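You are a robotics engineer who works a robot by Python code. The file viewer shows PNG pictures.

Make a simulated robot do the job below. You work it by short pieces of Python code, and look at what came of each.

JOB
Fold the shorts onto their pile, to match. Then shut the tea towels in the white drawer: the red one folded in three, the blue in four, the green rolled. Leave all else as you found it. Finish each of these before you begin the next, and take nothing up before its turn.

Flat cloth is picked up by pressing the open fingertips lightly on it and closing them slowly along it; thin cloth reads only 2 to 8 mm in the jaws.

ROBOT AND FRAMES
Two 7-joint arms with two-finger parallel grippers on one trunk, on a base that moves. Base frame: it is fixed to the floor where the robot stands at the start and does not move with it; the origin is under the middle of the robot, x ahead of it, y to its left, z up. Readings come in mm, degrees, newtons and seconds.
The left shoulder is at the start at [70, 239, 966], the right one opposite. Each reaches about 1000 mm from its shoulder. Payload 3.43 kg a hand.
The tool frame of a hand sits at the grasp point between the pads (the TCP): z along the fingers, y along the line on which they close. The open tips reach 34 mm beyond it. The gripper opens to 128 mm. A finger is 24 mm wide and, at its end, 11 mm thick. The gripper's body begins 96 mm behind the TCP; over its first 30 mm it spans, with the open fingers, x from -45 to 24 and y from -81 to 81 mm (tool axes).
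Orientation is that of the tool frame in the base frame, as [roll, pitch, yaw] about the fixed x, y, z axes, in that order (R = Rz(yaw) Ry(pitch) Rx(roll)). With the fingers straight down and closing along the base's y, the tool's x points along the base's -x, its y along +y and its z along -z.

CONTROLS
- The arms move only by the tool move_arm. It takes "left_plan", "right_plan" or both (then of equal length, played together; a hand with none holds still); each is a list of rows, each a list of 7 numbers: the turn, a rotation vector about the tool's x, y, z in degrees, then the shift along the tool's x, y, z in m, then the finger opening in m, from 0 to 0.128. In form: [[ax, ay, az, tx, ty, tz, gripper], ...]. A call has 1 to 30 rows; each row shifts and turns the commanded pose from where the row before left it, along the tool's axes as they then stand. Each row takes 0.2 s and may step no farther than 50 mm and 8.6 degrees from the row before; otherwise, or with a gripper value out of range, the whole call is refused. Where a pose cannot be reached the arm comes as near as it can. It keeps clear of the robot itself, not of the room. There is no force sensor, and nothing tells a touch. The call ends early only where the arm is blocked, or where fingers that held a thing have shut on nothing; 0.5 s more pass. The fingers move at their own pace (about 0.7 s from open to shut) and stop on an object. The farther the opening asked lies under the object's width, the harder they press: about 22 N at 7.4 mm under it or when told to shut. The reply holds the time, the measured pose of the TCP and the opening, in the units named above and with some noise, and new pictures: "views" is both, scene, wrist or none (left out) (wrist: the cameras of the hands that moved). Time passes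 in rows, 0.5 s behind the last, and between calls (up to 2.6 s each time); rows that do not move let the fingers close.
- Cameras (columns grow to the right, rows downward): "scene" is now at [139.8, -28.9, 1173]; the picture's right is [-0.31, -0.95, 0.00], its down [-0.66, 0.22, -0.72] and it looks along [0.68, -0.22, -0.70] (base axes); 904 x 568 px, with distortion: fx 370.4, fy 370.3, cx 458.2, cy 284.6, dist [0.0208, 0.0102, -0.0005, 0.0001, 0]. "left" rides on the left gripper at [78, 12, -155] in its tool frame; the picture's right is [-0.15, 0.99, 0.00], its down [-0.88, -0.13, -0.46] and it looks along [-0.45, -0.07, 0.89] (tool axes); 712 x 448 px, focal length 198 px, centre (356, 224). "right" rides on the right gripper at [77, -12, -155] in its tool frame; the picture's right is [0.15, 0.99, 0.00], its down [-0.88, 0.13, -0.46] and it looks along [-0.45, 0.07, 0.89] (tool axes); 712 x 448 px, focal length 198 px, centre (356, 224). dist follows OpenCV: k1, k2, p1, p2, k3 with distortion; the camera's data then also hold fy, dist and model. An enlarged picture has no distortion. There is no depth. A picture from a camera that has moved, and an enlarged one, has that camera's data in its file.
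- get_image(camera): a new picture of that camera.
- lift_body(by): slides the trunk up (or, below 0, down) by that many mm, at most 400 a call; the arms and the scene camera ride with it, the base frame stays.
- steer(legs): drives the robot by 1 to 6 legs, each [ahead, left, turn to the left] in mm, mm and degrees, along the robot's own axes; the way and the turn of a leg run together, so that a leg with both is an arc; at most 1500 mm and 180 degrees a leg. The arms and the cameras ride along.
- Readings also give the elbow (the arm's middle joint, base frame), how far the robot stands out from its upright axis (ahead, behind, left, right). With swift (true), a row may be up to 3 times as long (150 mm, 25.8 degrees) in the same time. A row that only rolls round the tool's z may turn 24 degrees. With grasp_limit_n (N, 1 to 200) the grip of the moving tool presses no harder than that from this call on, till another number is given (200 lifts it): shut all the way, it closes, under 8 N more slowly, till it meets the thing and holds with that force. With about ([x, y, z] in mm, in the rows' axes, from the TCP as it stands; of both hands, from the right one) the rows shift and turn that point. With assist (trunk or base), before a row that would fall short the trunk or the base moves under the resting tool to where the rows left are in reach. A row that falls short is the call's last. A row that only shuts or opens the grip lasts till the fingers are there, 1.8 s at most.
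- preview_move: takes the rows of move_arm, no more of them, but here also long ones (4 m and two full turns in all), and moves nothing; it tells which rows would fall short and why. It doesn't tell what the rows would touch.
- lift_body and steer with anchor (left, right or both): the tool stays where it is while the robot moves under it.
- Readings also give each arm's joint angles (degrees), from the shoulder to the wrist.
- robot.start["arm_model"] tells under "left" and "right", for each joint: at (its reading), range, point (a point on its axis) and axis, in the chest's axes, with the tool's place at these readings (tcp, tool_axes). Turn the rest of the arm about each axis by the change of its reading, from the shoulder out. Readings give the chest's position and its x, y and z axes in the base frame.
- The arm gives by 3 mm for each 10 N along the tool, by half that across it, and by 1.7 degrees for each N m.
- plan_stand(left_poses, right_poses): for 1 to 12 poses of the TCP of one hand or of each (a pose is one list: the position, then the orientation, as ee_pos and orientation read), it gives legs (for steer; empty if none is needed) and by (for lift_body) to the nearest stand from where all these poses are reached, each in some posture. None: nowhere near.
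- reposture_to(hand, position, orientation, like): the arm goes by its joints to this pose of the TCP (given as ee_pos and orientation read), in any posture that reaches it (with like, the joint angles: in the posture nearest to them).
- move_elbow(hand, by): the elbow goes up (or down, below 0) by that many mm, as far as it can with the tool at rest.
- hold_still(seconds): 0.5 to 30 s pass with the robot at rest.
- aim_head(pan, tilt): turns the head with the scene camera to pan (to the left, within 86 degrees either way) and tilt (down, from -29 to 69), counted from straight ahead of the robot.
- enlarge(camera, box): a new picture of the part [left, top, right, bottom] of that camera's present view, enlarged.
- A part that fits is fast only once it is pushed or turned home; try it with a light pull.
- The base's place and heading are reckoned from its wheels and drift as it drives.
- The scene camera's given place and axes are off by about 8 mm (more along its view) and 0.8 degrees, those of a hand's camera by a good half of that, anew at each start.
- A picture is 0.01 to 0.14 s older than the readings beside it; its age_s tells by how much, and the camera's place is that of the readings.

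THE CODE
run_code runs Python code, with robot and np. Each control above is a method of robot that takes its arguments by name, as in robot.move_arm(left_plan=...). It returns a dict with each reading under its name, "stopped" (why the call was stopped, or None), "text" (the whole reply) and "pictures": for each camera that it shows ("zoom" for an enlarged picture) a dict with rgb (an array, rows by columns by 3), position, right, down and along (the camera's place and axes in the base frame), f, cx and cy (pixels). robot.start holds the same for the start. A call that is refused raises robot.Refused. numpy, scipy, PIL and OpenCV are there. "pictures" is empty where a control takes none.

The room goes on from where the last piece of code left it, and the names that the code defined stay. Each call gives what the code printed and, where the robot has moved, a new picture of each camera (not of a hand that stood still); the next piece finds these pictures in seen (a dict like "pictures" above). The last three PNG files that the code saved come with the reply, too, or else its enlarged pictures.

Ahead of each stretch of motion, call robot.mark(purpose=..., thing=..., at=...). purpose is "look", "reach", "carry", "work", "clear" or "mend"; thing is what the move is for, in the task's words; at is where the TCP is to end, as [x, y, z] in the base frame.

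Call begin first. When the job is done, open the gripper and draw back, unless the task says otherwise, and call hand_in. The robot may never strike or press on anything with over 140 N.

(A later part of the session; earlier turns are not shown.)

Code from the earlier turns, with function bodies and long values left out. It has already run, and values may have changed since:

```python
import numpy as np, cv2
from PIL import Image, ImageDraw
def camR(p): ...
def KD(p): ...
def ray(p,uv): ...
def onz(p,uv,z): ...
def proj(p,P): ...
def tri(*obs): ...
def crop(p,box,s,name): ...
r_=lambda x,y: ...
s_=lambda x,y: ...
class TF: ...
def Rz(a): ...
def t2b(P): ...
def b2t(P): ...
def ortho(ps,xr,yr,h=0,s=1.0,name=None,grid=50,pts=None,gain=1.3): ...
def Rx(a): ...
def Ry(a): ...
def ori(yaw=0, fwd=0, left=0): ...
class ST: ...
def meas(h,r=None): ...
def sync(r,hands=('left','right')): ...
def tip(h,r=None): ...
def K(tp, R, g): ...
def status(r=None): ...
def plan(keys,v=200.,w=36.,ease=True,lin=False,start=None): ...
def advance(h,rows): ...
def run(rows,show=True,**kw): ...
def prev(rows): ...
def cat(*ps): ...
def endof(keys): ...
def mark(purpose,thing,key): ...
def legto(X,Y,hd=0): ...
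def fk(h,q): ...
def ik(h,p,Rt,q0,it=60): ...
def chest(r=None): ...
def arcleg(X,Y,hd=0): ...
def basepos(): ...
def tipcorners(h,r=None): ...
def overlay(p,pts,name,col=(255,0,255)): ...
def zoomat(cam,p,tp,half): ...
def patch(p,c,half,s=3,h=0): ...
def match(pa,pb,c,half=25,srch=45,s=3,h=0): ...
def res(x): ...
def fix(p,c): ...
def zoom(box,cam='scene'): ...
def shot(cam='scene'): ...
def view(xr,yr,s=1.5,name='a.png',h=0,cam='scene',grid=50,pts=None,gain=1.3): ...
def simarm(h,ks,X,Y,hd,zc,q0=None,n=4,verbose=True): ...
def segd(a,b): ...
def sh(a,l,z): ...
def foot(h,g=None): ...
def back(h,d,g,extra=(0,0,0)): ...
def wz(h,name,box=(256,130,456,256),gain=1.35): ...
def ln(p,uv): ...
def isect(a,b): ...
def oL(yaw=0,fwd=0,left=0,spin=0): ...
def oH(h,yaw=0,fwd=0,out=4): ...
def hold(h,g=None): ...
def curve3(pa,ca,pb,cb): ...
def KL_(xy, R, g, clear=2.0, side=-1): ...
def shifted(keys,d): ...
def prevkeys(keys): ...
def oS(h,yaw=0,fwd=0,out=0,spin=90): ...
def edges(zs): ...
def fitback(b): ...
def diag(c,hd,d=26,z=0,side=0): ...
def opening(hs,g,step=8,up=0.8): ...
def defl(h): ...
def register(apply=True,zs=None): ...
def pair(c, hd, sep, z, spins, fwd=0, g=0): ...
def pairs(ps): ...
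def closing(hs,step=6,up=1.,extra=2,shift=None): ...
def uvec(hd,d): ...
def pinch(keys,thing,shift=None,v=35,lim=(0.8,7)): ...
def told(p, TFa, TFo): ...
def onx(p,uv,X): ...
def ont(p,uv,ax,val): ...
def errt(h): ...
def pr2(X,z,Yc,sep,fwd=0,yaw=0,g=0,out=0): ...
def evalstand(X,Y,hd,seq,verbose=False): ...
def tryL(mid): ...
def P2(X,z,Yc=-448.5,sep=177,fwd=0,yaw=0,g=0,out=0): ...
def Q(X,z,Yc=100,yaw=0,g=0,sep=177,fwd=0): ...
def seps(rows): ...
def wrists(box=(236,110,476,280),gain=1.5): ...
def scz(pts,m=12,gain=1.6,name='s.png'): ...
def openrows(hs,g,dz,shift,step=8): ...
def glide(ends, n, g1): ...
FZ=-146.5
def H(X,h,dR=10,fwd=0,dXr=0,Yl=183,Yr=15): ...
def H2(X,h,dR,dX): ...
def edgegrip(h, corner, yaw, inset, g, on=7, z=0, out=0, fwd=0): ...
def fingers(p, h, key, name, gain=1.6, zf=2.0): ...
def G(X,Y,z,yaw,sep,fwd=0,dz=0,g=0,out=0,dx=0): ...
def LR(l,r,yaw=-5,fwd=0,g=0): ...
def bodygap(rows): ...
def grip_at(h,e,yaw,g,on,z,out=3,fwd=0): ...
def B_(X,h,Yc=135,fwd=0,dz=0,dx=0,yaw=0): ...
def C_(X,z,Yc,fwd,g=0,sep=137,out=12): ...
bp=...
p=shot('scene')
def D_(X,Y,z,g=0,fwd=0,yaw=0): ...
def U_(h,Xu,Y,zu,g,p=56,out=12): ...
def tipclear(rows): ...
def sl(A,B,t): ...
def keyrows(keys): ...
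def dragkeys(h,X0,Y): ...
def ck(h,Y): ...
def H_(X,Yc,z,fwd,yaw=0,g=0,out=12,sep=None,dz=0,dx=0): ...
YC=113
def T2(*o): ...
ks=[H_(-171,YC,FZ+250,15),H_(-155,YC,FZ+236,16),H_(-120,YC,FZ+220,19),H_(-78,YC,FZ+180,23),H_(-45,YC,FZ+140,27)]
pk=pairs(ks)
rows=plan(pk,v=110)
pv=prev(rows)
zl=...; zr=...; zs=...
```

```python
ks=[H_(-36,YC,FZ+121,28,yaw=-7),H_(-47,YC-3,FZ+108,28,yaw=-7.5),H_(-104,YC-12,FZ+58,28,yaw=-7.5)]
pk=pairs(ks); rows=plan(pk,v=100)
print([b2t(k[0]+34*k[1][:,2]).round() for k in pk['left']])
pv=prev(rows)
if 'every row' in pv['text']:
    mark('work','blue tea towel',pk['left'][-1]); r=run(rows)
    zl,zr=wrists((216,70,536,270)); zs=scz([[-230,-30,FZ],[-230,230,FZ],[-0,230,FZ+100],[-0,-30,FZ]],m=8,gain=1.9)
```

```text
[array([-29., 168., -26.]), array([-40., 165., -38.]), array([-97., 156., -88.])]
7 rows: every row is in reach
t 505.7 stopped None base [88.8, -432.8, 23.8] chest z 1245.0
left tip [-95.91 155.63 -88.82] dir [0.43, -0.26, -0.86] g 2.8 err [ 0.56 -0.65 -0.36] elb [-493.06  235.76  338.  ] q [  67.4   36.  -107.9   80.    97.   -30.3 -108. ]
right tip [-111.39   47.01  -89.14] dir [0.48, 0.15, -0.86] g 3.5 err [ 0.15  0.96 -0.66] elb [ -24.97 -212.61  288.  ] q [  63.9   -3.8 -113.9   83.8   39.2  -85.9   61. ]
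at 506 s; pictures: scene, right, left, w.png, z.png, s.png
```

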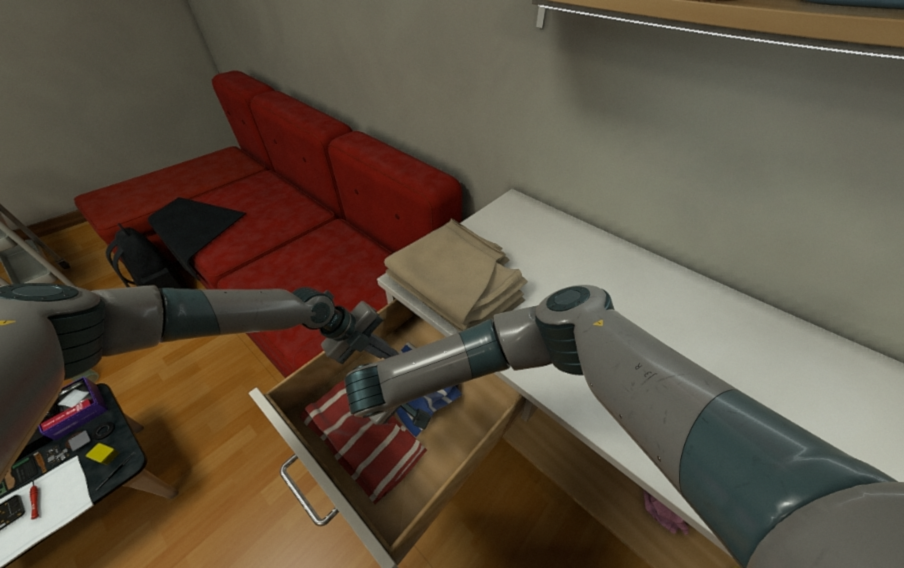

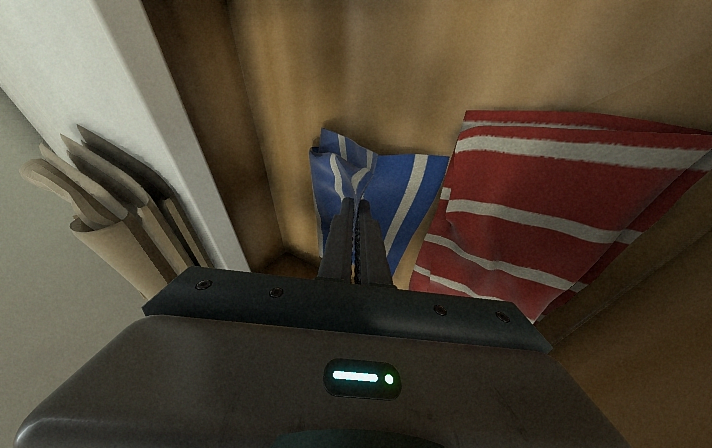

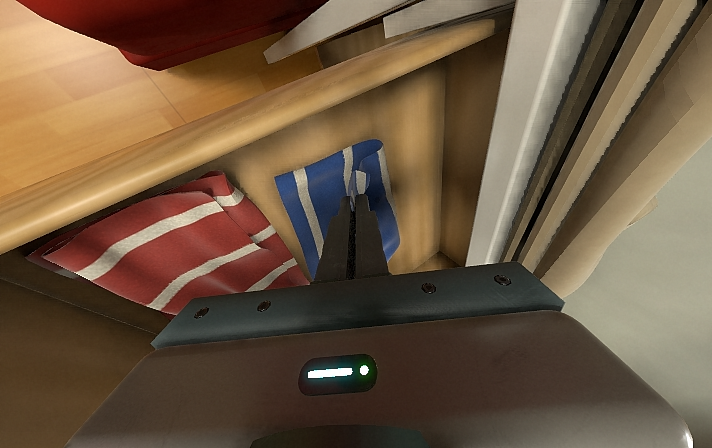

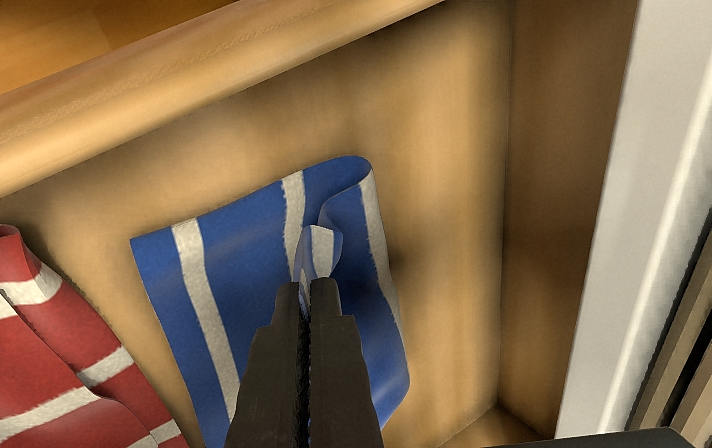

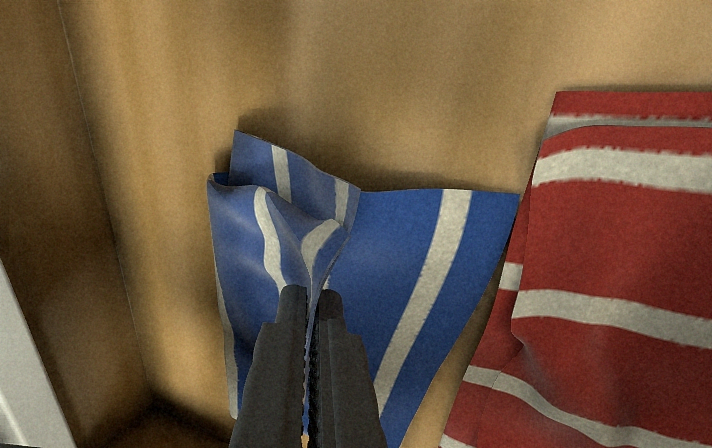

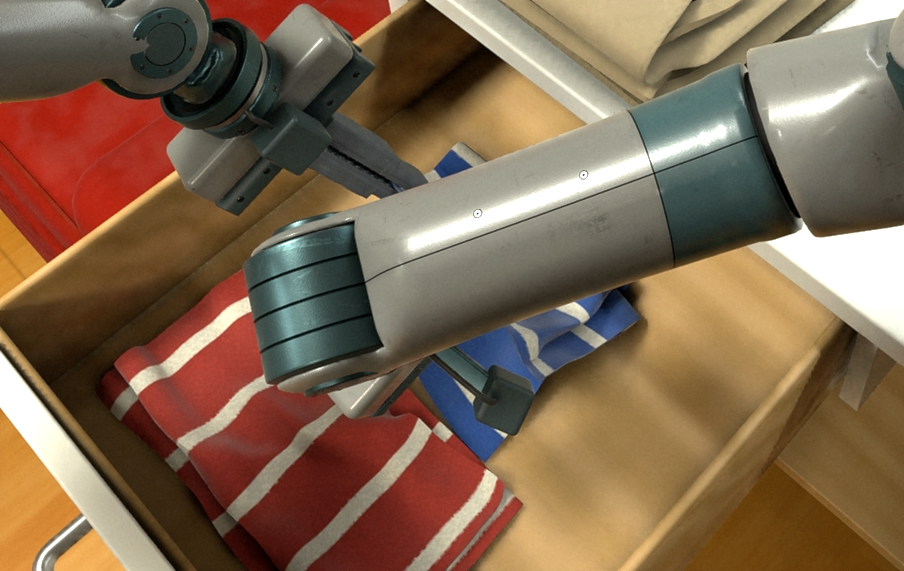

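```python
ks=[H_(-124,YC-9,FZ+40,31,yaw=-7.5),H_(-131,YC+1,FZ+19,34,yaw=-7.5)]
pk=pairs(ks); rows=plan(pk,v=80)
pv=prev(rows)
if 'every row' in pv['text']:
    mark('work','blue tea towel',pk['left'][-1]); r=run(rows)
    zl,zr=wrists((236,100,476,260)); zs=scz([[-230,-30,FZ],[-230,230,FZ],[-0,230,FZ+100],[-0,-30,FZ]],m=8,gain=1.9)
```

```text
5 rows: every row is in reach
t 507.5 stopped None base [88.8, -432.8, 23.8] chest z 1245.4
left tip [-123.42  169.28 -127.38] dir [0.52, -0.28, -0.81] g 2.8 err [0.37 0.11 0.13] elb [-534.82  225.06  296.  ] q [  58.    39.4 -100.7   76.3  103.7  -25.9 -124.9]
right tip [-138.63   59.39 -127.58] dir [0.57, 0.14, -0.81] g 3.5 err [-0.24  0.41 -0.07] elb [ -86.92 -191.03  259.  ] q [  58.6  -11.8 -118.3   71.9   35.9  -86.7   61.9]
at 508 s; pictures: scene, right, left, w.png, z.png, s.png
```

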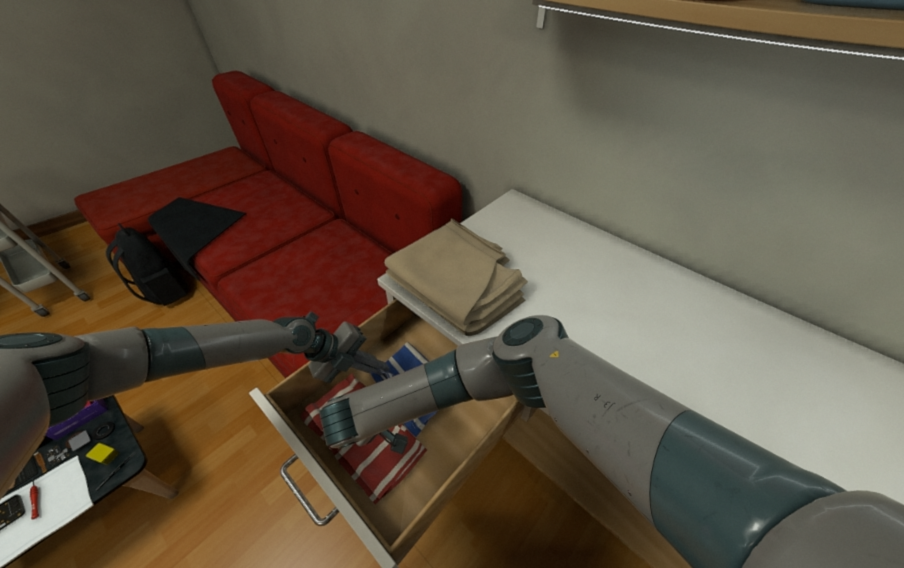

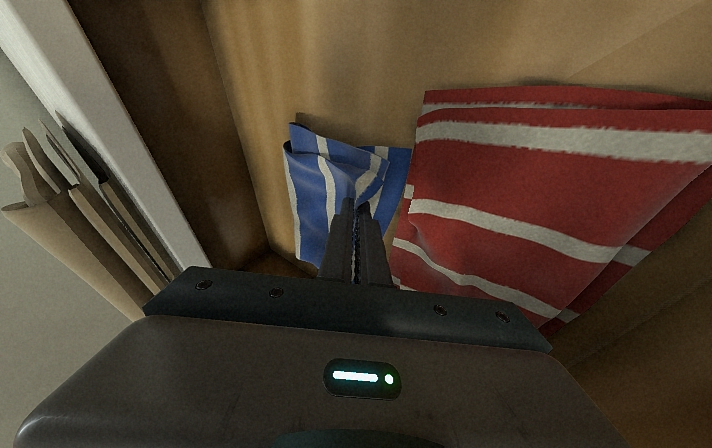

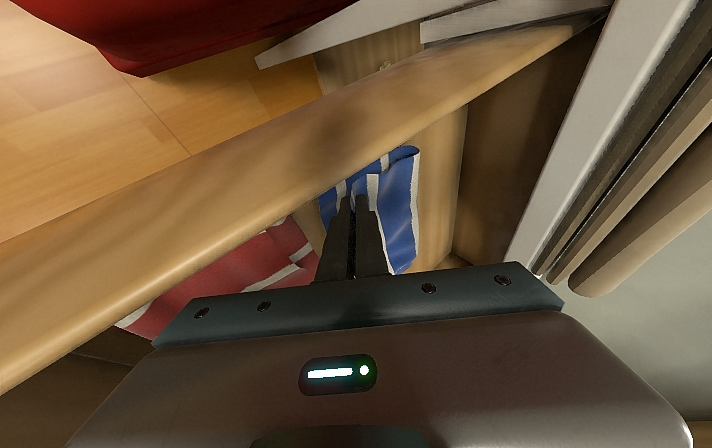

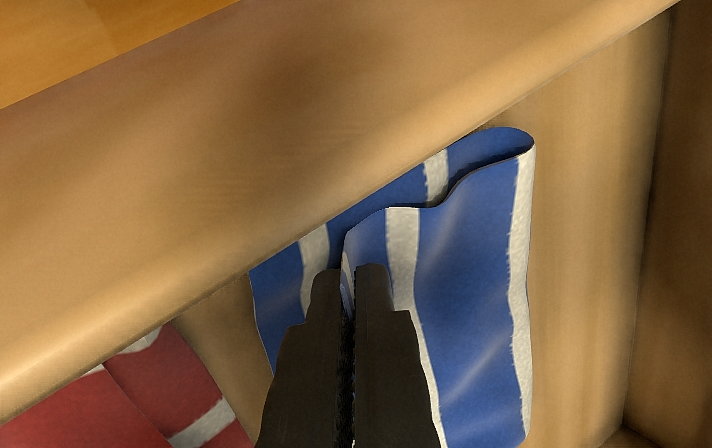

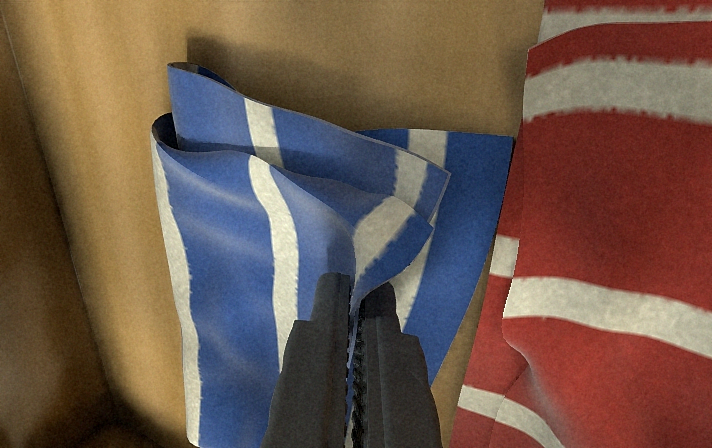

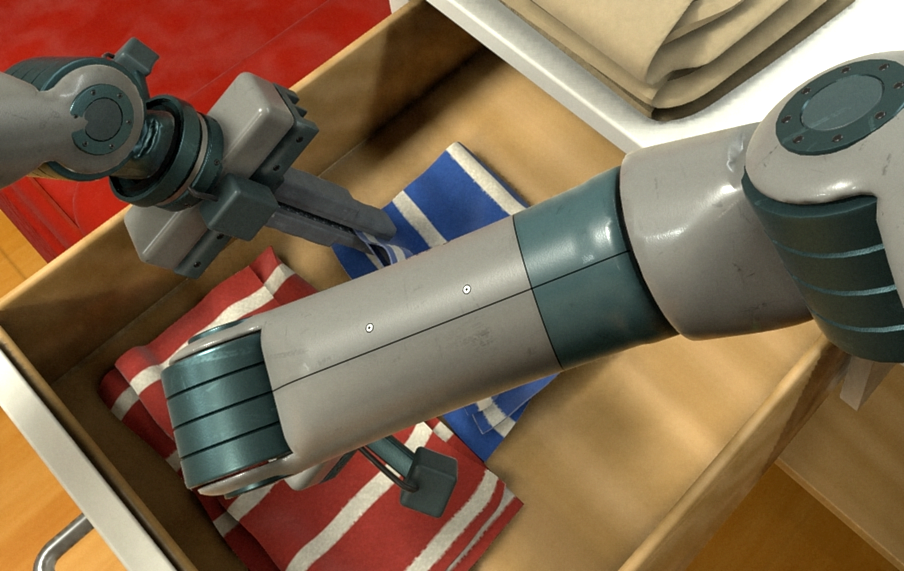

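```python
def relkeys(h):
    p,R=ST.cmd[h]; t=b2t(p+34*R[:,2]); Rt=Rz(-TF.ang)@R; c=Rt[:,1]*np.sign(Rt[2,1]); out=[]
    for g,dn,back in((14,-2,0),(24,-2,0),(34,0,0),(44,4,1),(50,9,4),(50,18,10),(50,32,14),(50,50,14)):
        N=t-np.r_[c[:2],0]*g+[-back,0,dn]; cen=N+c*g/2
        pb=t2b(cen); out.append((pb-34*R[:,2],R,g))
    return out
print(K([0,0,0],oL(),5))
kk={h:relkeys(h) for h in('left','right')}
for h in kk: print(h,[ (b2t(k[0]+34*k[1][:,2])-[0,0,FZ]).round().tolist() for k in kk[h]])
```

```text
(array([ 662.68, -220.09,  792.  ]), array([[-0.95,  0.32,  0.  ],
       [ 0.32,  0.95,  0.  ],
       [ 0.  ,  0.  , -1.  ]]), 5)
left [[-130.0, 170.0, 21.0], [-134.0, 170.0, 24.0], [-138.0, 171.0, 29.0], [-143.0, 171.0, 35.0], [-148.0, 172.0, 42.0], [-154.0, 172.0, 51.0], [-158.0, 172.0, 65.0], [-158.0, 172.0, 83.0]]
right [[-144.0, 60.0, 21.0], [-148.0, 60.0, 24.0], [-152.0, 61.0, 29.0], [-157.0, 61.0, 35.0], [-163.0, 62.0, 42.0], [-169.0, 62.0, 51.0], [-173.0, 62.0, 65.0], [-173.0, 62.0, 83.0]]
at 508 s; pictures: none, as the robot has not moved
```

```python
mark('clear','blue tea towel',kk['left'][-1]); r=run(keyrows(kk))
zl,zr=wrists((236,100,476,260)); zs=scz([[-230,-30,FZ],[-230,230,FZ],[-0,230,FZ+100],[-0,-30,FZ]],m=8,gain=1.9)
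```

```text
t 509.7 stopped None base [88.8, -432.8, 23.8] chest z 1244.9
left tip [-158.29  171.31  -64.25] dir [0.51, -0.28, -0.81] g 50.0 err [-0.09 -0.35 -0.75] elb [-579.06  250.41  347.  ] q [  64.8   47.5 -104.7   89.7   97.8  -26.2 -114.9]
right tip [-173.     62.38  -63.93] dir [0.57, 0.14, -0.81] g 50.4 err [ 0.1   0.66 -0.35] elb [ -84.37 -173.32  288.  ] q [  62.9  -13.3 -115.    80.6   39.9  -95.2   64.1]
at 510 s; pictures: scene, right, left, w.png, z.png, s.png
```

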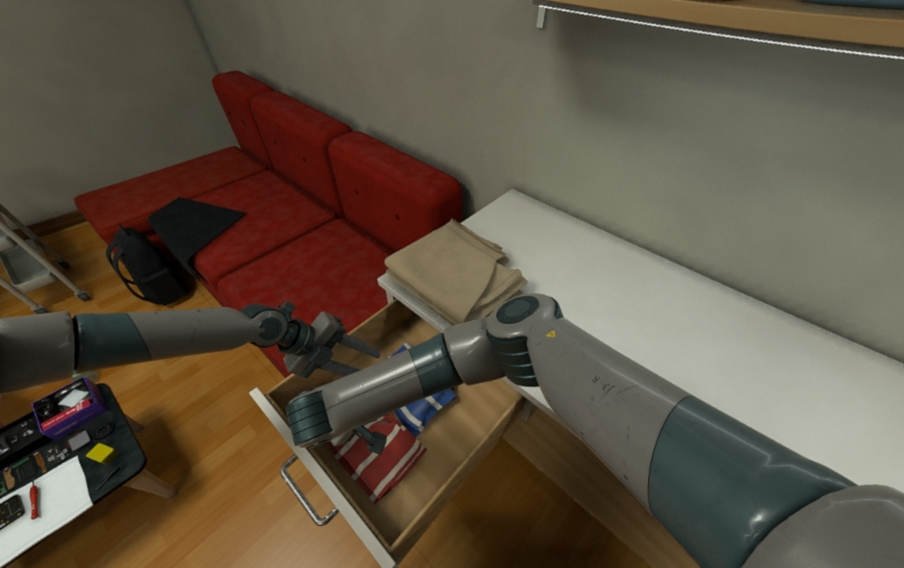

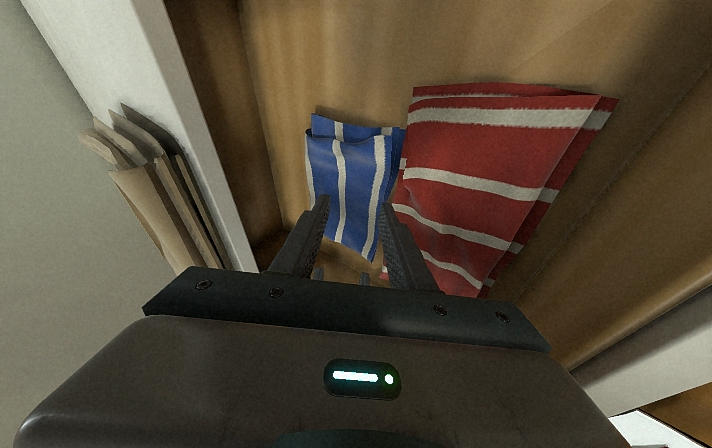

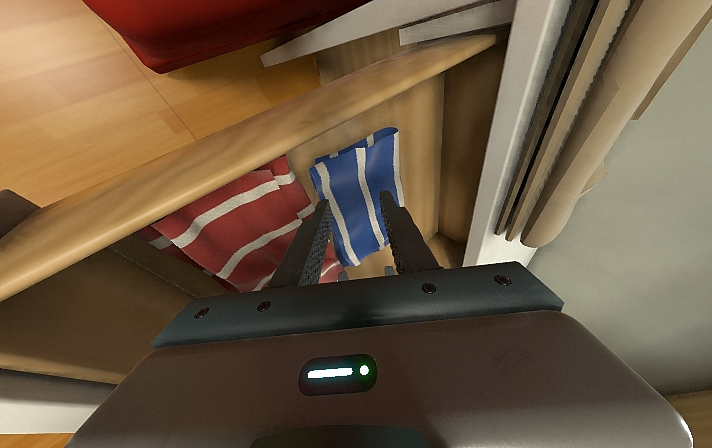

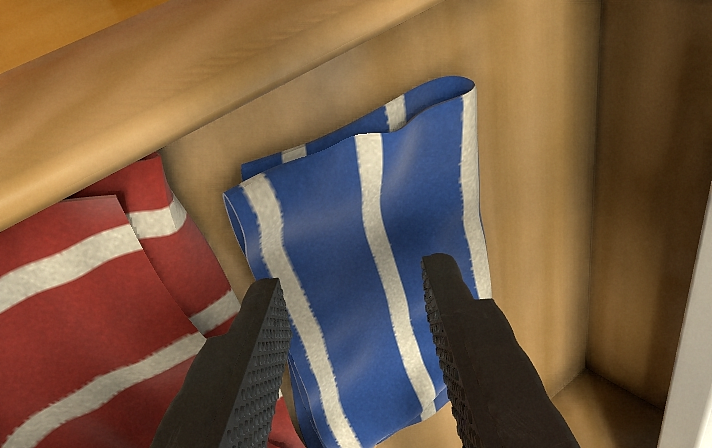

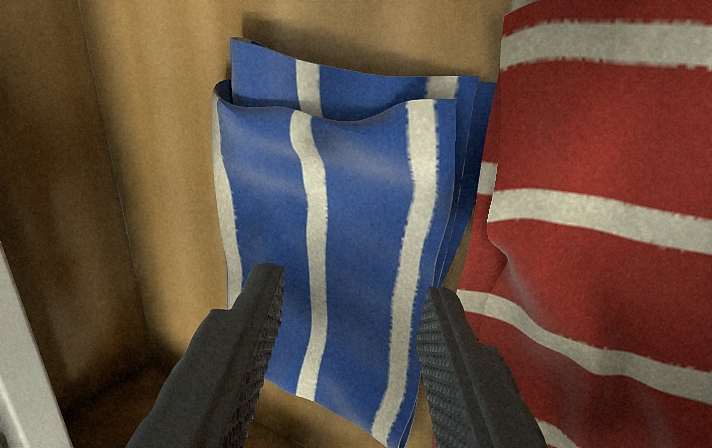

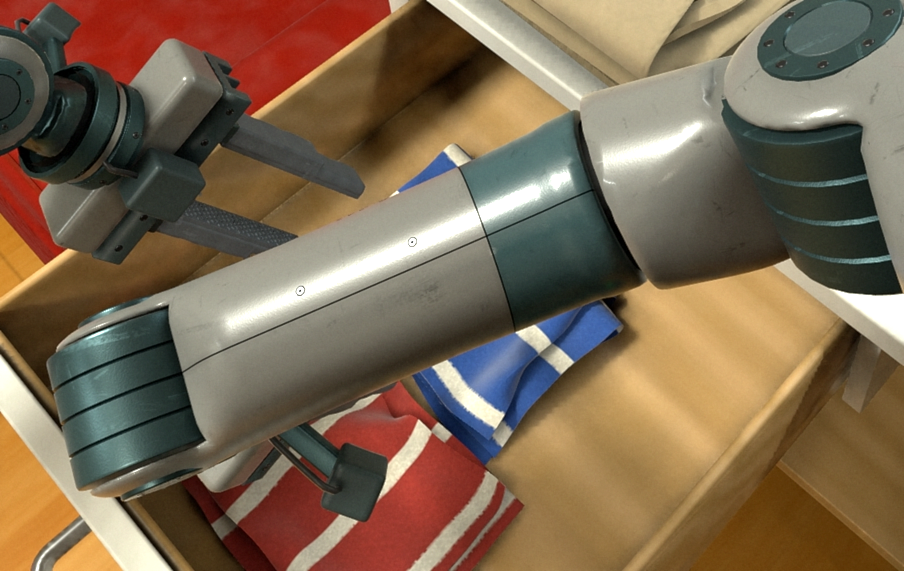

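```python
print({h:[ (j['range']) for j in robot.start['arm_model'][h]['joints']] if 'joints' in robot.start['arm_model'][h] else robot.start['arm_model'][h].keys() for h in('left','right')})
KL=[K([-175,160,30],oS('left',0,28,10),50),K([-255,87,150],oS('left',15,12,5),46)]
KR=[K([-165,35,30],oS('right',2,28,10),50),K([50,-190,160],oS('right',0,14,0),46)]
rows=plan({'left':KL,'right':KR})
pv=prev(rows); print(bodygap(rows))
simarm('left',KL,*bp[0],bp[1],1246) if False else None
(bx,by),hd=basepos()
simarm('left',KL,bx,by,hd,1246); simarm('right',KR,bx,by,hd,1246)
```

```text
{'left': dict_keys(['at', 'range', 'point', 'axis', 'slides', 'tcp', 'tool_axes']), 'right': dict_keys(['at', 'range', 'point', 'axis', 'slides', 'tcp', 'tool_axes'])}
13 rows: every row is in reach
44.0
left tip [-175.  160.   30.] err 0 q [  78.   52. -110.  106.   77.  -35.  -78.] elb [-596.  264.  419.] wr [-300.  207.  265.]
left tip [-255.   87.  150.] err 0 q [  92.   53. -107.  132.   74.  -66.  -36.] elb [-594.  270.  490.] wr [-315.   95.  413.]
right tip [-165.   35.   30.] err 0 q [  72.   -5. -108.  100.   47.  -96.   59.] elb [ -15. -196.  351.] wr [-288.  -16.  265.]
right tip [  50. -190.  160.] err 0 q [ 87.  41. -99. 125.  71. -91.  37.] elb [ 159. -476.  469.] wr [ -15. -190.  422.]
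at 510 s; pictures: scene
```

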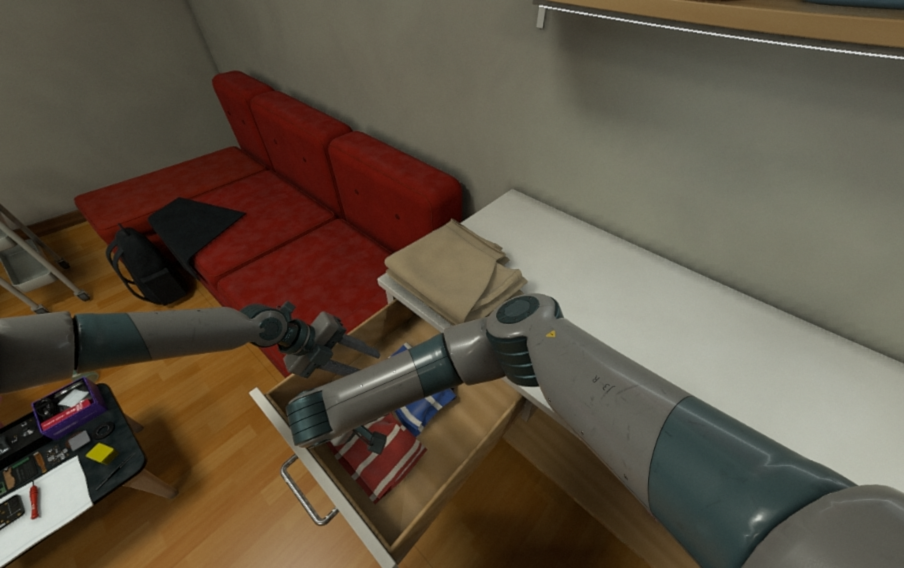

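```python
print(np.round(robot.start['arm_model']['left']['range']).tolist(),np.round(robot.start['arm_model']['right']['range']).tolist())
KR[-1]=K([40,-190,135],oS('right',0,14,0),46); KL[-1]=K([-255,87,135],oS('left',15,12,5),46)
rows=plan({'left':KL,'right':KR})
mark('clear','blue tea towel',KL[-1]); r=run(rows)
view((-380,60),(-160,280),s=1.9,name='a.png',h=FZ+8,gain=1.7); zs=scz([[-200,-30,FZ],[-200,230,FZ],[-0,230,FZ+30],[-0,-30,FZ]],m=4,gain=1.9)
```

```text
[[-66.0, 170.0], [-23.0, 147.0], [-147.0, 147.0], [2.0, 144.0], [-164.0, 164.0], [-115.0, 115.0], [-172.0, 172.0]] [[-66.0, 170.0], [-23.0, 147.0], [-147.0, 147.0], [2.0, 144.0], [-164.0, 164.0], [-115.0, 115.0], [-172.0, 172.0]]
t 513.0 stopped None base [88.8, -432.8, 23.8] chest z 1244.1
left tip [-255.22   86.6   135.39] dir [0.23, -0.03, -0.97] g 45.8 err [-0.42 -0.29  0.37] elb [-591.99  273.51  480.  ] q [  90.7   52.5 -107.5  133.    70.9  -66.3  -34. ]
right tip [  39.93 -189.44  134.38] dir [0.24, -0.0, -0.97] g 45.5 err [ 0.22  0.52 -0.59] elb [ 161.6  -469.93  439.  ] q [ 82.8  41.3 -96.9 127.6  67.8 -93.   40.1]
at 513 s; pictures: scene, right, left, a.png, s.png
```

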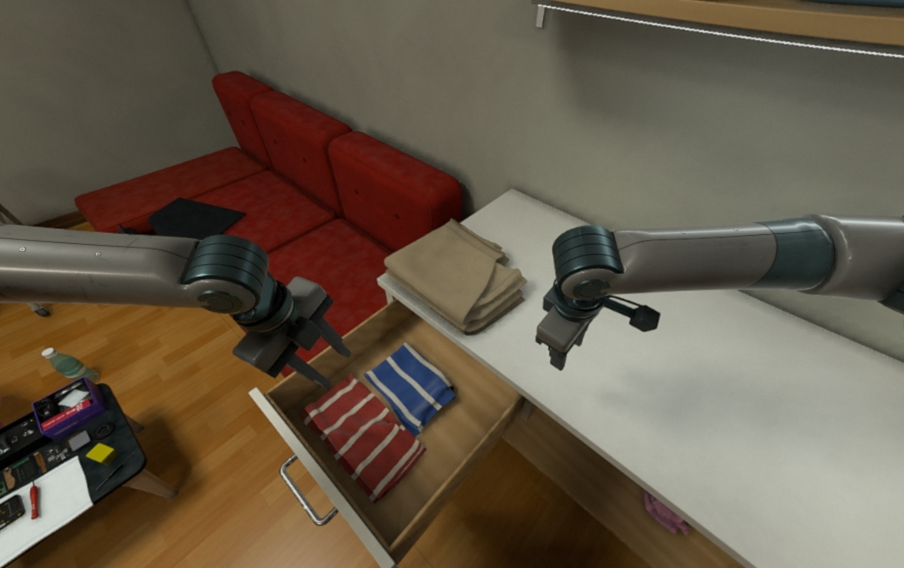

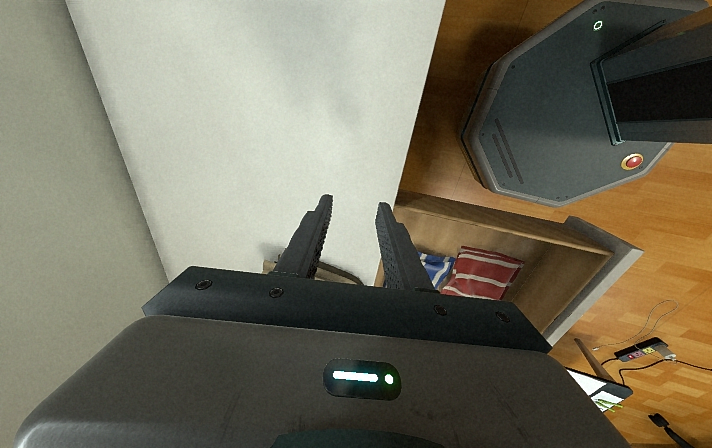

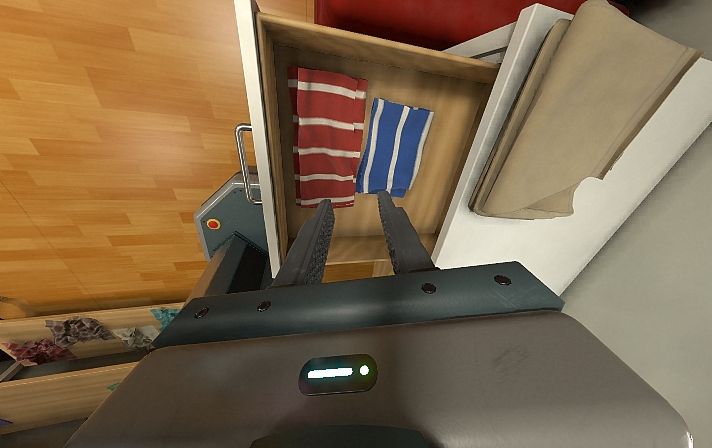

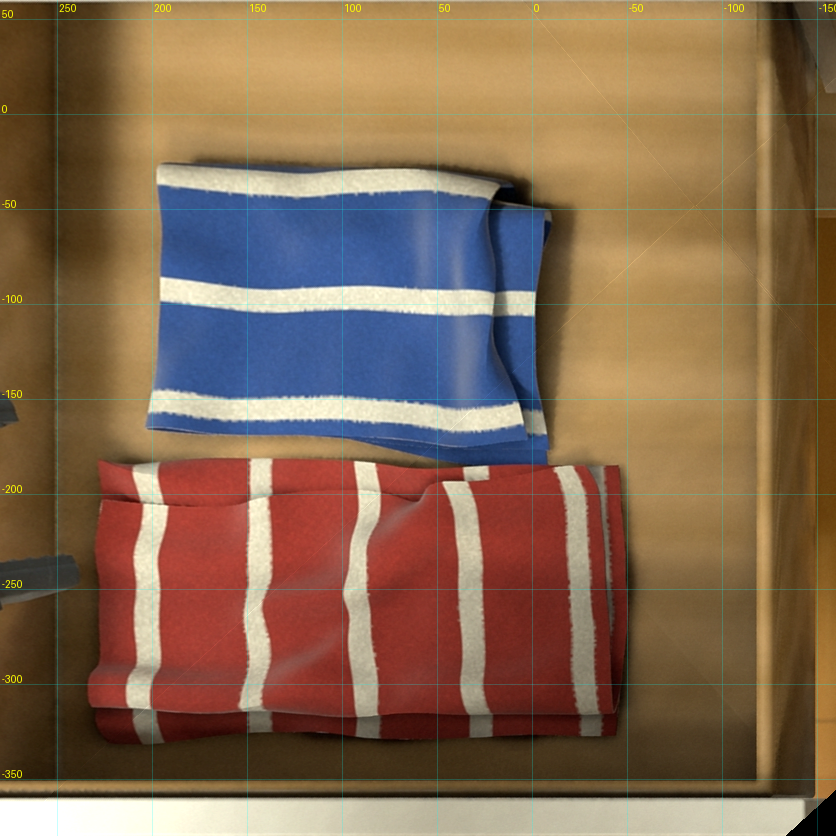

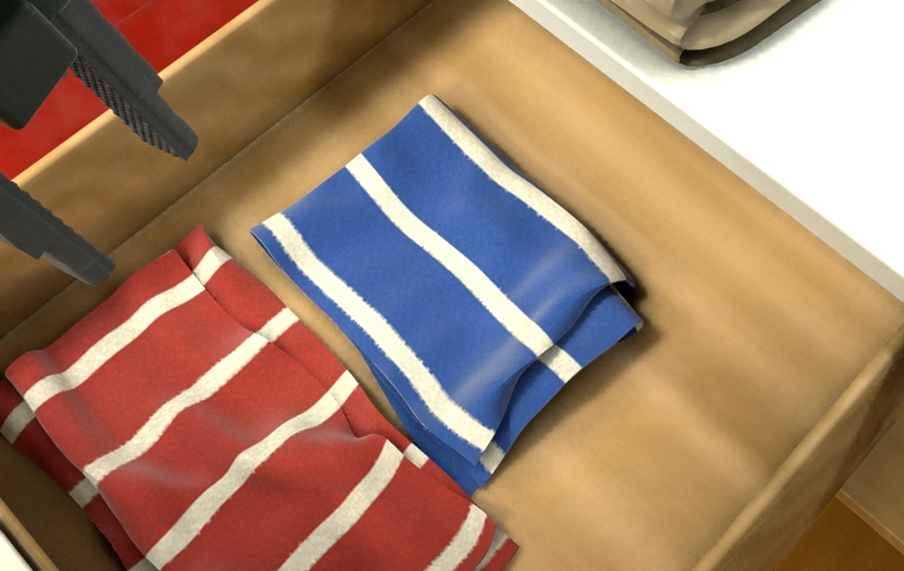

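```python
leg=[float(x) for x in arcleg(-410,-545,0)]; print(leg)
mark('reach','green tea towel',K([110,-770,135],oL(),0))
r=robot.steer(legs=[leg]); sync(r); status(r); print(basepos()); print(r['text'][:900])
```

```text
[4.835669509886401, -179.8167598899506, -42.16348926027064]
t 515.5 stopped None base [102.2, -613.8, -18.3] chest z 1244.1
left tip [  71.49 -349.94  134.99] dir [0.14, -0.18, -0.97] g 45.8 err [0. 0. 0.] elb [-50.93  14.79 480.  ] q [  90.7   52.5 -107.5  132.9   70.9  -66.3  -34. ]
right tip [ 102.63 -752.46  134.6 ] dir [0.18, -0.16, -0.97] g 45.5 err [0. 0. 0.] elb [    3.72 -1041.79   439.  ] q [ 82.8  41.2 -96.9 127.6  67.8 -93.1  40.1]
(array([-407.9 , -550.24]), np.float64(0.06348926027063584))
time: 515.5
left_ee_pos: [617.5, -567.5, 926.1]
left_orientation: [167.8, 5.0, 43.0]
left_grip_width: 45.8
left_joint angles: [90.7, 52.5, -107.5, 132.9, 70.9, -66.3, -34.0]
left_elbow: [619.0, -190.0, 1238.0]
right_ee_pos: [519.1, -959.4, 925.6]
right_orientation: [-166.1, -0.1, -150.9]
right_grip_width: 45.5
right_joint angles: [82.8, 41.2, -96.9, 127.6, 67.8, -93.1, 40.1]
right_elbow: [338.0, -1210.0, 1197.0]
trunk travel left (down, up): [-725.0, 215.0]
robot x, y, heading: [102.2, -613.8, -18.3]
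stands out: [550.0, 300.0, 640.0, 570.0]
chest position: [109.7, -609.2, 1244.1]
chest axes: [[0.949, -0.3152, -0.0037], [0.3152, 0.949, -0.0013], [0.0039, 0.0001, 1.0]]
head pan, tilt: [0.0, 47.1]
at 515 s; pictures: scene, right, left
```

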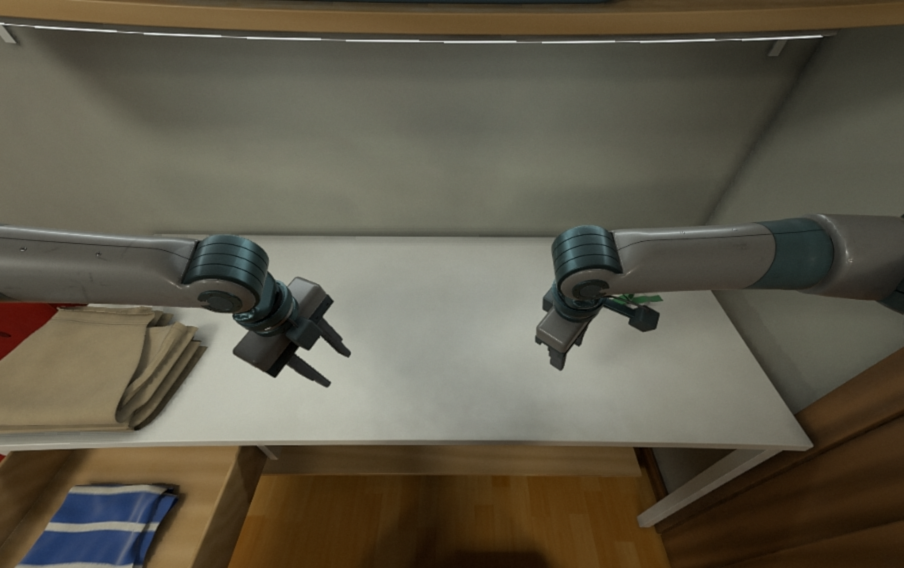

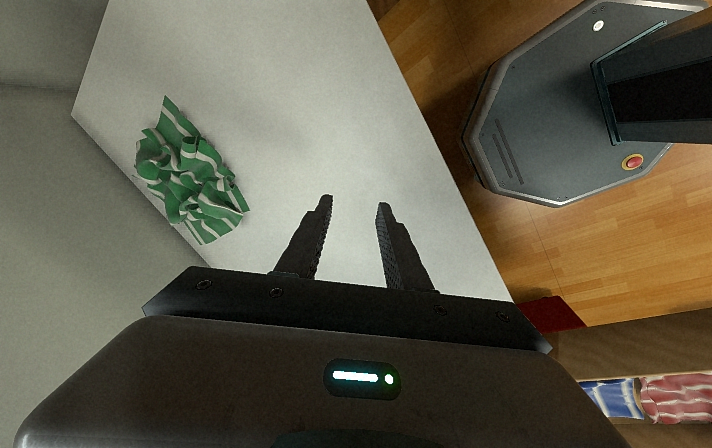

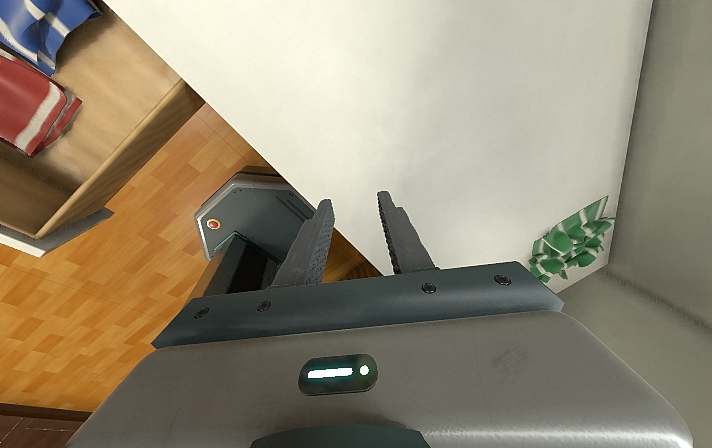

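```python
try:
    print(register(False))
except Exception as e: print('reg',e)
zr=zoom((110,85,290,255),'right'); Image.fromarray(np.clip(zr['rgb']*1.6,0,255).astype(np.uint8)).save('z.png')
zl=zoom((505,185,645,295),'left'); Image.fromarray(np.clip(zl['rgb']*1.5,0,255).astype(np.uint8)).save('w.png')
view((280,620),(-1130,-770),s=2.2,name='a.png',h=3,gain=1.6,cam='right')
```

```text
back slope 0.0024 X0 593.2 n 41 span 1075 dy [-4.17]
[{'position': array([ 236.09, -663.88, 1452.65]), 'right': array([-0.32, -0.95,  0.01]), 'down': array([-0.69,  0.22, -0.69]), 'along': array([ 0.65, -0.22, -0.72]), 'f': 370.4, 'cx': 458.2, 'cy': 284.6, 'fy': 370.3, 'dist': array([ 0.02,  0.01, -0.  ,  0.  ,  0.  ]), 'model': 'radial', 'age_s': 0.035, 'rgb': array([[[133, 109,  69],
        [133, 109,  68],
        [134, 108,  68],
        ...,
        [ 71,  55,  33],
        [ 72,  57,  34],
        [ 73,  57,  35]],

       [[134, 108,  69],
        [134, 109,  69],
        [134, 109,  69],
        ...,
        [ 75,  57,  34],
        [ 77,  59,  36],
        [ 75,  58,  34]],

       [[134, 109,  70],
        [134, 109,  69],
        [134, 108,  68],
        ...,
        [ 82,  64,  37],
        [ 83,  65,  39],
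        [ 83,  65,  38]],

       ...,

       [[ 72,  55,  30],
        [ 72,  55,  30],
        [ 75,  57,  32],
        ...,
        [ 46,  29,  11],
        [ 45,  28,  10],
        [ 46,  29,  11]],

       [[ 76,  58,  33],
        [ 75,  58,  33],
        [ 77,  60,  34],
        ...,
        [ 46,  29,  11],
        [ 45,  28,  10],
        [ 45,  28,  11]],

       [[ 79,  60,  35],
        [ 79,  61,  35],
        [ 81,  63,  37],
        ...,
        [ 45,  29,  10],
        [ 45,  27,  10],
        [ 46,  28,  11]]], shape=(568, 904, 3), dtype=uint8), 'fixed': True}, {'position': array([ 236.09, -663.88, 1452.65]), 'right': array([-0.32, -0.95,  0.01]), 'down': array([-0.69,  0.22, -0.69]), 'along': array([ 0.65, -0.22, -0.72]), 'f': 711.6, 'cx': 852.4, 'cy': 131.6, 'age_s': 0.035, 'rgb': array([[[ 98,  95,  80],
        [ 96,  93,  78],
        [ 96,  92,  78],
        ...,
        [100, 100,  87],
        [ 99, 100,  87],
        [ 97,  98,  85]],

       [[ 95,  92,  78],
        [ 96,  92,  78],
        [ 94,  91,  77],
        ...,
        [ 99, 100,  87],
        [ 98,  99,  86],
        [ 98,  99,  86]],

       [[ 94,  90,  76],
        [ 95,  91,  76],
        [ 95,  91,  76],
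        ...,
        [ 98,  99,  86],
        [ 98,  99,  86],
        [ 97,  99,  85]],

       ...,

       [[ 72,  56,  33],
        [ 73,  57,  34],
        [ 73,  56,  33],
        ...,
        [ 64,  40,  10],
        [ 64,  40,   9],
        [ 64,  41,  10]],

       [[ 72,  55,  33],
        [ 74,  57,  34],
        [ 73,  56,  34],
        ...,
        [ 64,  41,  10],
        [ 65,  41,  11],
        [ 65,  41,  10]],

       [[ 71,  54,  32],
        [ 72,  56,  33],
        [ 73,  57,  35],
        ...,
        [ 65,  42,  11],
        [ 65,  42,  12],
        [ 65,  42,  10]]], shape=(571, 904, 3), dtype=uint8), 'fixed': True}, {'position': array([ 236.09, -663.88, 1452.65]), 'right': array([-0.32, -0.95,  0.01]), 'down': array([-0.69,  0.22, -0.69]), 'along': array([ 0.65, -0.22, -0.72]), 'f': 716.3, 'cx': 858.1, 'cy': 30.0, 'age_s': 0.035, 'rgb': array([[[ 83,  81,  74],
        [ 86,  84,  75],
        [ 87,  86,  77],
        ...,
        [138, 140, 131],
        [138, 140, 131],
        [139, 141, 132]],

       [[ 83,  82,  74],
        [ 84,  82,  74],
        [ 84,  83,  76],
        ...,
        [138, 140, 130],
        [139, 141, 131],
        [139, 141, 131]],

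       [[ 82,  80,  73],
        [ 82,  81,  73],
        [ 83,  82,  74],
        ...,
        [139, 141, 132],
        [139, 141, 132],
        [140, 142, 132]],

       ...,

       [[ 65,  50,  28],
        [ 66,  50,  29],
        [ 66,  51,  29],
        ...,
        [ 21,   9,   2],
        [ 22,  10,   4],
        [ 22,  10,   3]],

       [[ 66,  50,  28],
        [ 67,  51,  29],
        [ 65,  51,  28],
        ...,
        [ 21,  10,   2],
        [ 22,  10,   3],
        [ 21,  10,   2]],

       [[ 65,  50,  28],
        [ 68,  53,  31],
        [ 67,  50,  28],
        ...,
        [ 21,   9,   3],
        [ 21,   9,   2],
        [ 22,  10,   3]]], shape=(571, 904, 3), dtype=uint8), 'fixed': True}, {'position': array([ 236.09, -663.88, 1452.65]), 'right': array([-0.32, -0.95,  0.01]), 'down': array([-0.69,  0.22, -0.69]), 'along': array([ 0.65, -0.22, -0.72]), 'f': 711.6, 'cx': 72.0, 'cy': 131.6, 'age_s': 0.035, 'rgb': array([[[ 98, 100,  86],
        [101, 102,  89],
        [101, 102,  90],
        ...,
        [ 59,  61,  53],
        [ 66,  67,  59],
        [ 64,  64,  57]],

       [[ 99, 100,  85],
        [100, 101,  88],
        [100, 101,  88],
        ...,
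        [ 67,  68,  61],
        [ 65,  66,  59],
        [ 64,  65,  58]],

       [[ 99, 100,  87],
        [ 99, 100,  87],
        [ 98,  99,  86],
        ...,
        [ 66,  67,  60],
        [ 65,  66,  58],
        [ 65,  66,  60]],

       ...,

       [[ 40,  27,   8],
        [ 40,  25,   7],
        [ 40,  25,   7],
        ...,
        [ 51,  32,  13],
        [ 51,  33,  12],
        [ 51,  32,  11]],

       [[ 40,  27,   7],
        [ 39,  25,   5],
        [ 39,  24,   6],
        ...,
        [ 51,  32,  14],
        [ 51,  32,  13],
        [ 51,  32,  12]],

       [[ 42,  29,   9],
        [ 39,  26,   6],
        [ 40,  26,   7],
        ...,
        [ 50,  33,  14],
        [ 51,  33,  14],
        [ 50,  31,  12]]], shape=(571, 904, 3), dtype=uint8), 'fixed': True}, {'position': array([ 236.09, -663.88, 1452.65]), 'right': array([-0.32, -0.95,  0.01]), 'down': array([-0.69,  0.22, -0.69]), 'along': array([ 0.65, -0.22, -0.72]), 'f': 716.3, 'cx': 69.0, 'cy': 30.0, 'age_s': 0.035, 'rgb': array([[[136, 137, 128],
        [141, 143, 133],
        [142, 143, 133],
        ...,
        [ 25,  25,  22],
        [ 25,  25,  23],
        [ 26,  26,  24]],

       [[142, 143, 134],
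        [142, 143, 133],
        [141, 143, 132],
        ...,
        [ 26,  26,  23],
        [ 26,  25,  24],
        [ 21,  21,  18]],

       [[144, 145, 135],
        [142, 143, 133],
        [141, 142, 132],
        ...,
        [ 26,  26,  24],
        [ 22,  22,  21],
        [ 10,  10,   9]],

       ...,

       [[ 27,  14,   4],
        [ 26,  13,   3],
        [ 25,  12,   2],
        ...,
        [ 45,  28,  10],
        [ 43,  26,   9],
        [ 44,  27,  10]],

       [[ 27,  13,   3],
        [ 27,  13,   3],
        [ 26,  12,   2],
        ...,
        [ 44,  27,  10],
        [ 43,  27,  10],
        [ 45,  27,  10]],

       [[ 25,  12,   2],
        [ 27,  14,   4],
        [ 27,  13,   4],
        ...,
        [ 44,  28,  11],
        [ 44,  27,  10],
        [ 44,  28,  11]]], shape=(571, 904, 3), dtype=uint8), 'fixed': True}]
at 515 s; pictures: z.png, w.png, a.png
```

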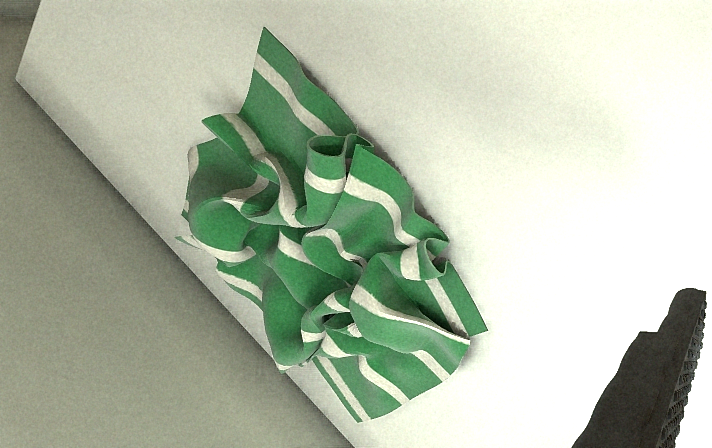

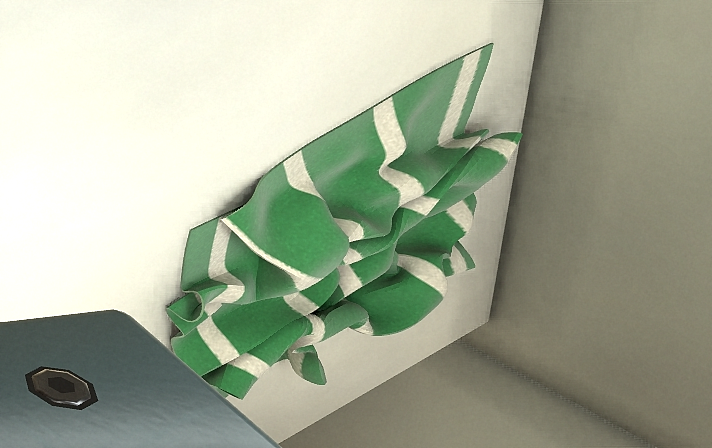

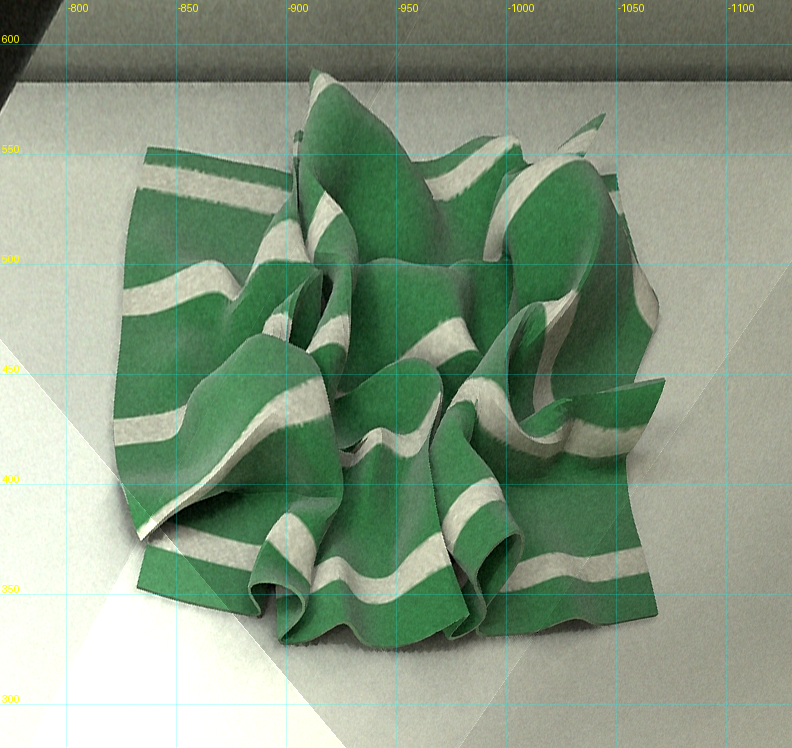

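```python
p_old=p; print(p_old['position'])
pn=shot('scene')
print('shelf corner',b2t((lambda r:r[0] if isinstance(r,tuple) else r)(tri((p_old,(702,465)),(pn,(641,476))))).round())
for z in(-700,-600,-500,-400): print(z,ont(p_old,(702,465),2,z).round(),ont(pn,(641,476),2,z).round(),ont(p_old,(365,430),2,z).round(),ont(pn,(262,474),2,z).round())
pr=shot('right'); print('base front',ont(pr,(463,140),2,-758+200).round(),ont(pr,(463,140),2,-758+300).round(),ont(pr,(494,62),2,-758+250).round(),ont(pr,(485,190),2,-758+250).round())
print('column',ont(pr,(597,62),2,-758+280).round(),ont(pr,(610,140),2,-758+280).round())
for st in((-250,-600,-25),(-270,-640,-25),(-290,-660,-30),(-300,-640,-35)):
    print(st)
    simarm('left',[K([525,-862,0],oS('left',-92,0,-16),40)],*st,1246); simarm('right',[K([325,-850,0],oS('right',-100,0,12),40)],*st,1246)
```

```text
[ 179.91 -471.22 1453.34]
shelf corner [  125. -1163.  -616.]
-700 [  156. -1213.  -700.] [  150. -1201.  -700.] [ 158.    3. -700.] [ 157.  110. -700.]
-600 [  118. -1154.  -600.] [  120. -1155.  -600.] [ 119.  -25. -600.] [ 127.   62. -600.]
-500 [   80. -1095.  -500.] [   91. -1109.  -500.] [  81.  -53. -500.] [  96.   14. -500.]
-400 [   41. -1036.  -400.] [   61. -1063.  -400.] [  42.  -81. -400.] [  66.  -33. -400.]
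base front [-128. -657. -558.] [-111. -672. -458.] [-275. -823. -508.] [-117. -459. -508.]
column [-464. -670. -478.] [-448. -450. -478.]
(-250, -600, -25)
left tip [ 525. -862.    0.] err 0 q [  78.    3. -111.   42.   82.  -60. -110.] elb [ 288. -592.  388.] wr [ 451. -859.  260.]
right tip [ 325. -850.    0.] err 0 q [ 67.  14. -92.  87.  57. -76.  62.] elb [   32. -1074.   323.] wr [ 270. -840.  264.]
(-270, -640, -25)
left tip [ 525. -862.    0.] err 0 q [  79.    8. -111.   46.   82.  -59. -111.] elb [ 284. -597.  394.] wr [ 451. -859.  260.]
right tip [ 325. -850.    0.] err 0 q [ 67.   8. -91.  82.  57. -77.  62.] elb [   35. -1077.   321.] wr [ 270. -840.  264.]
(-290, -660, -30)
left tip [ 525. -862.    0.] err 0 q [  80.   18. -113.   54.   81.  -58. -108.] elb [ 294. -597.  404.] wr [ 450. -859.  260.]
right tip [ 325. -850.    0.] err 0 q [ 67.  -2. -92.  71.  58. -75.  57.] elb [   13. -1053.   323.] wr [ 270. -840.  264.]
(-300, -640, -35)
left tip [ 525. -862.    0.] err 0 q [  80.   23. -113.   54.   81.  -57. -107.] elb [ 298. -595.  406.] wr [ 450. -859.  260.]
right tip [ 325. -850.    0.] err 0 q [ 67.  -8. -92.  62.  60. -73.  50.] elb [  -12. -1017.   327.] wr [ 270. -840.  264.]
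at 515 s; pictures: none, as the robot has not moved
```

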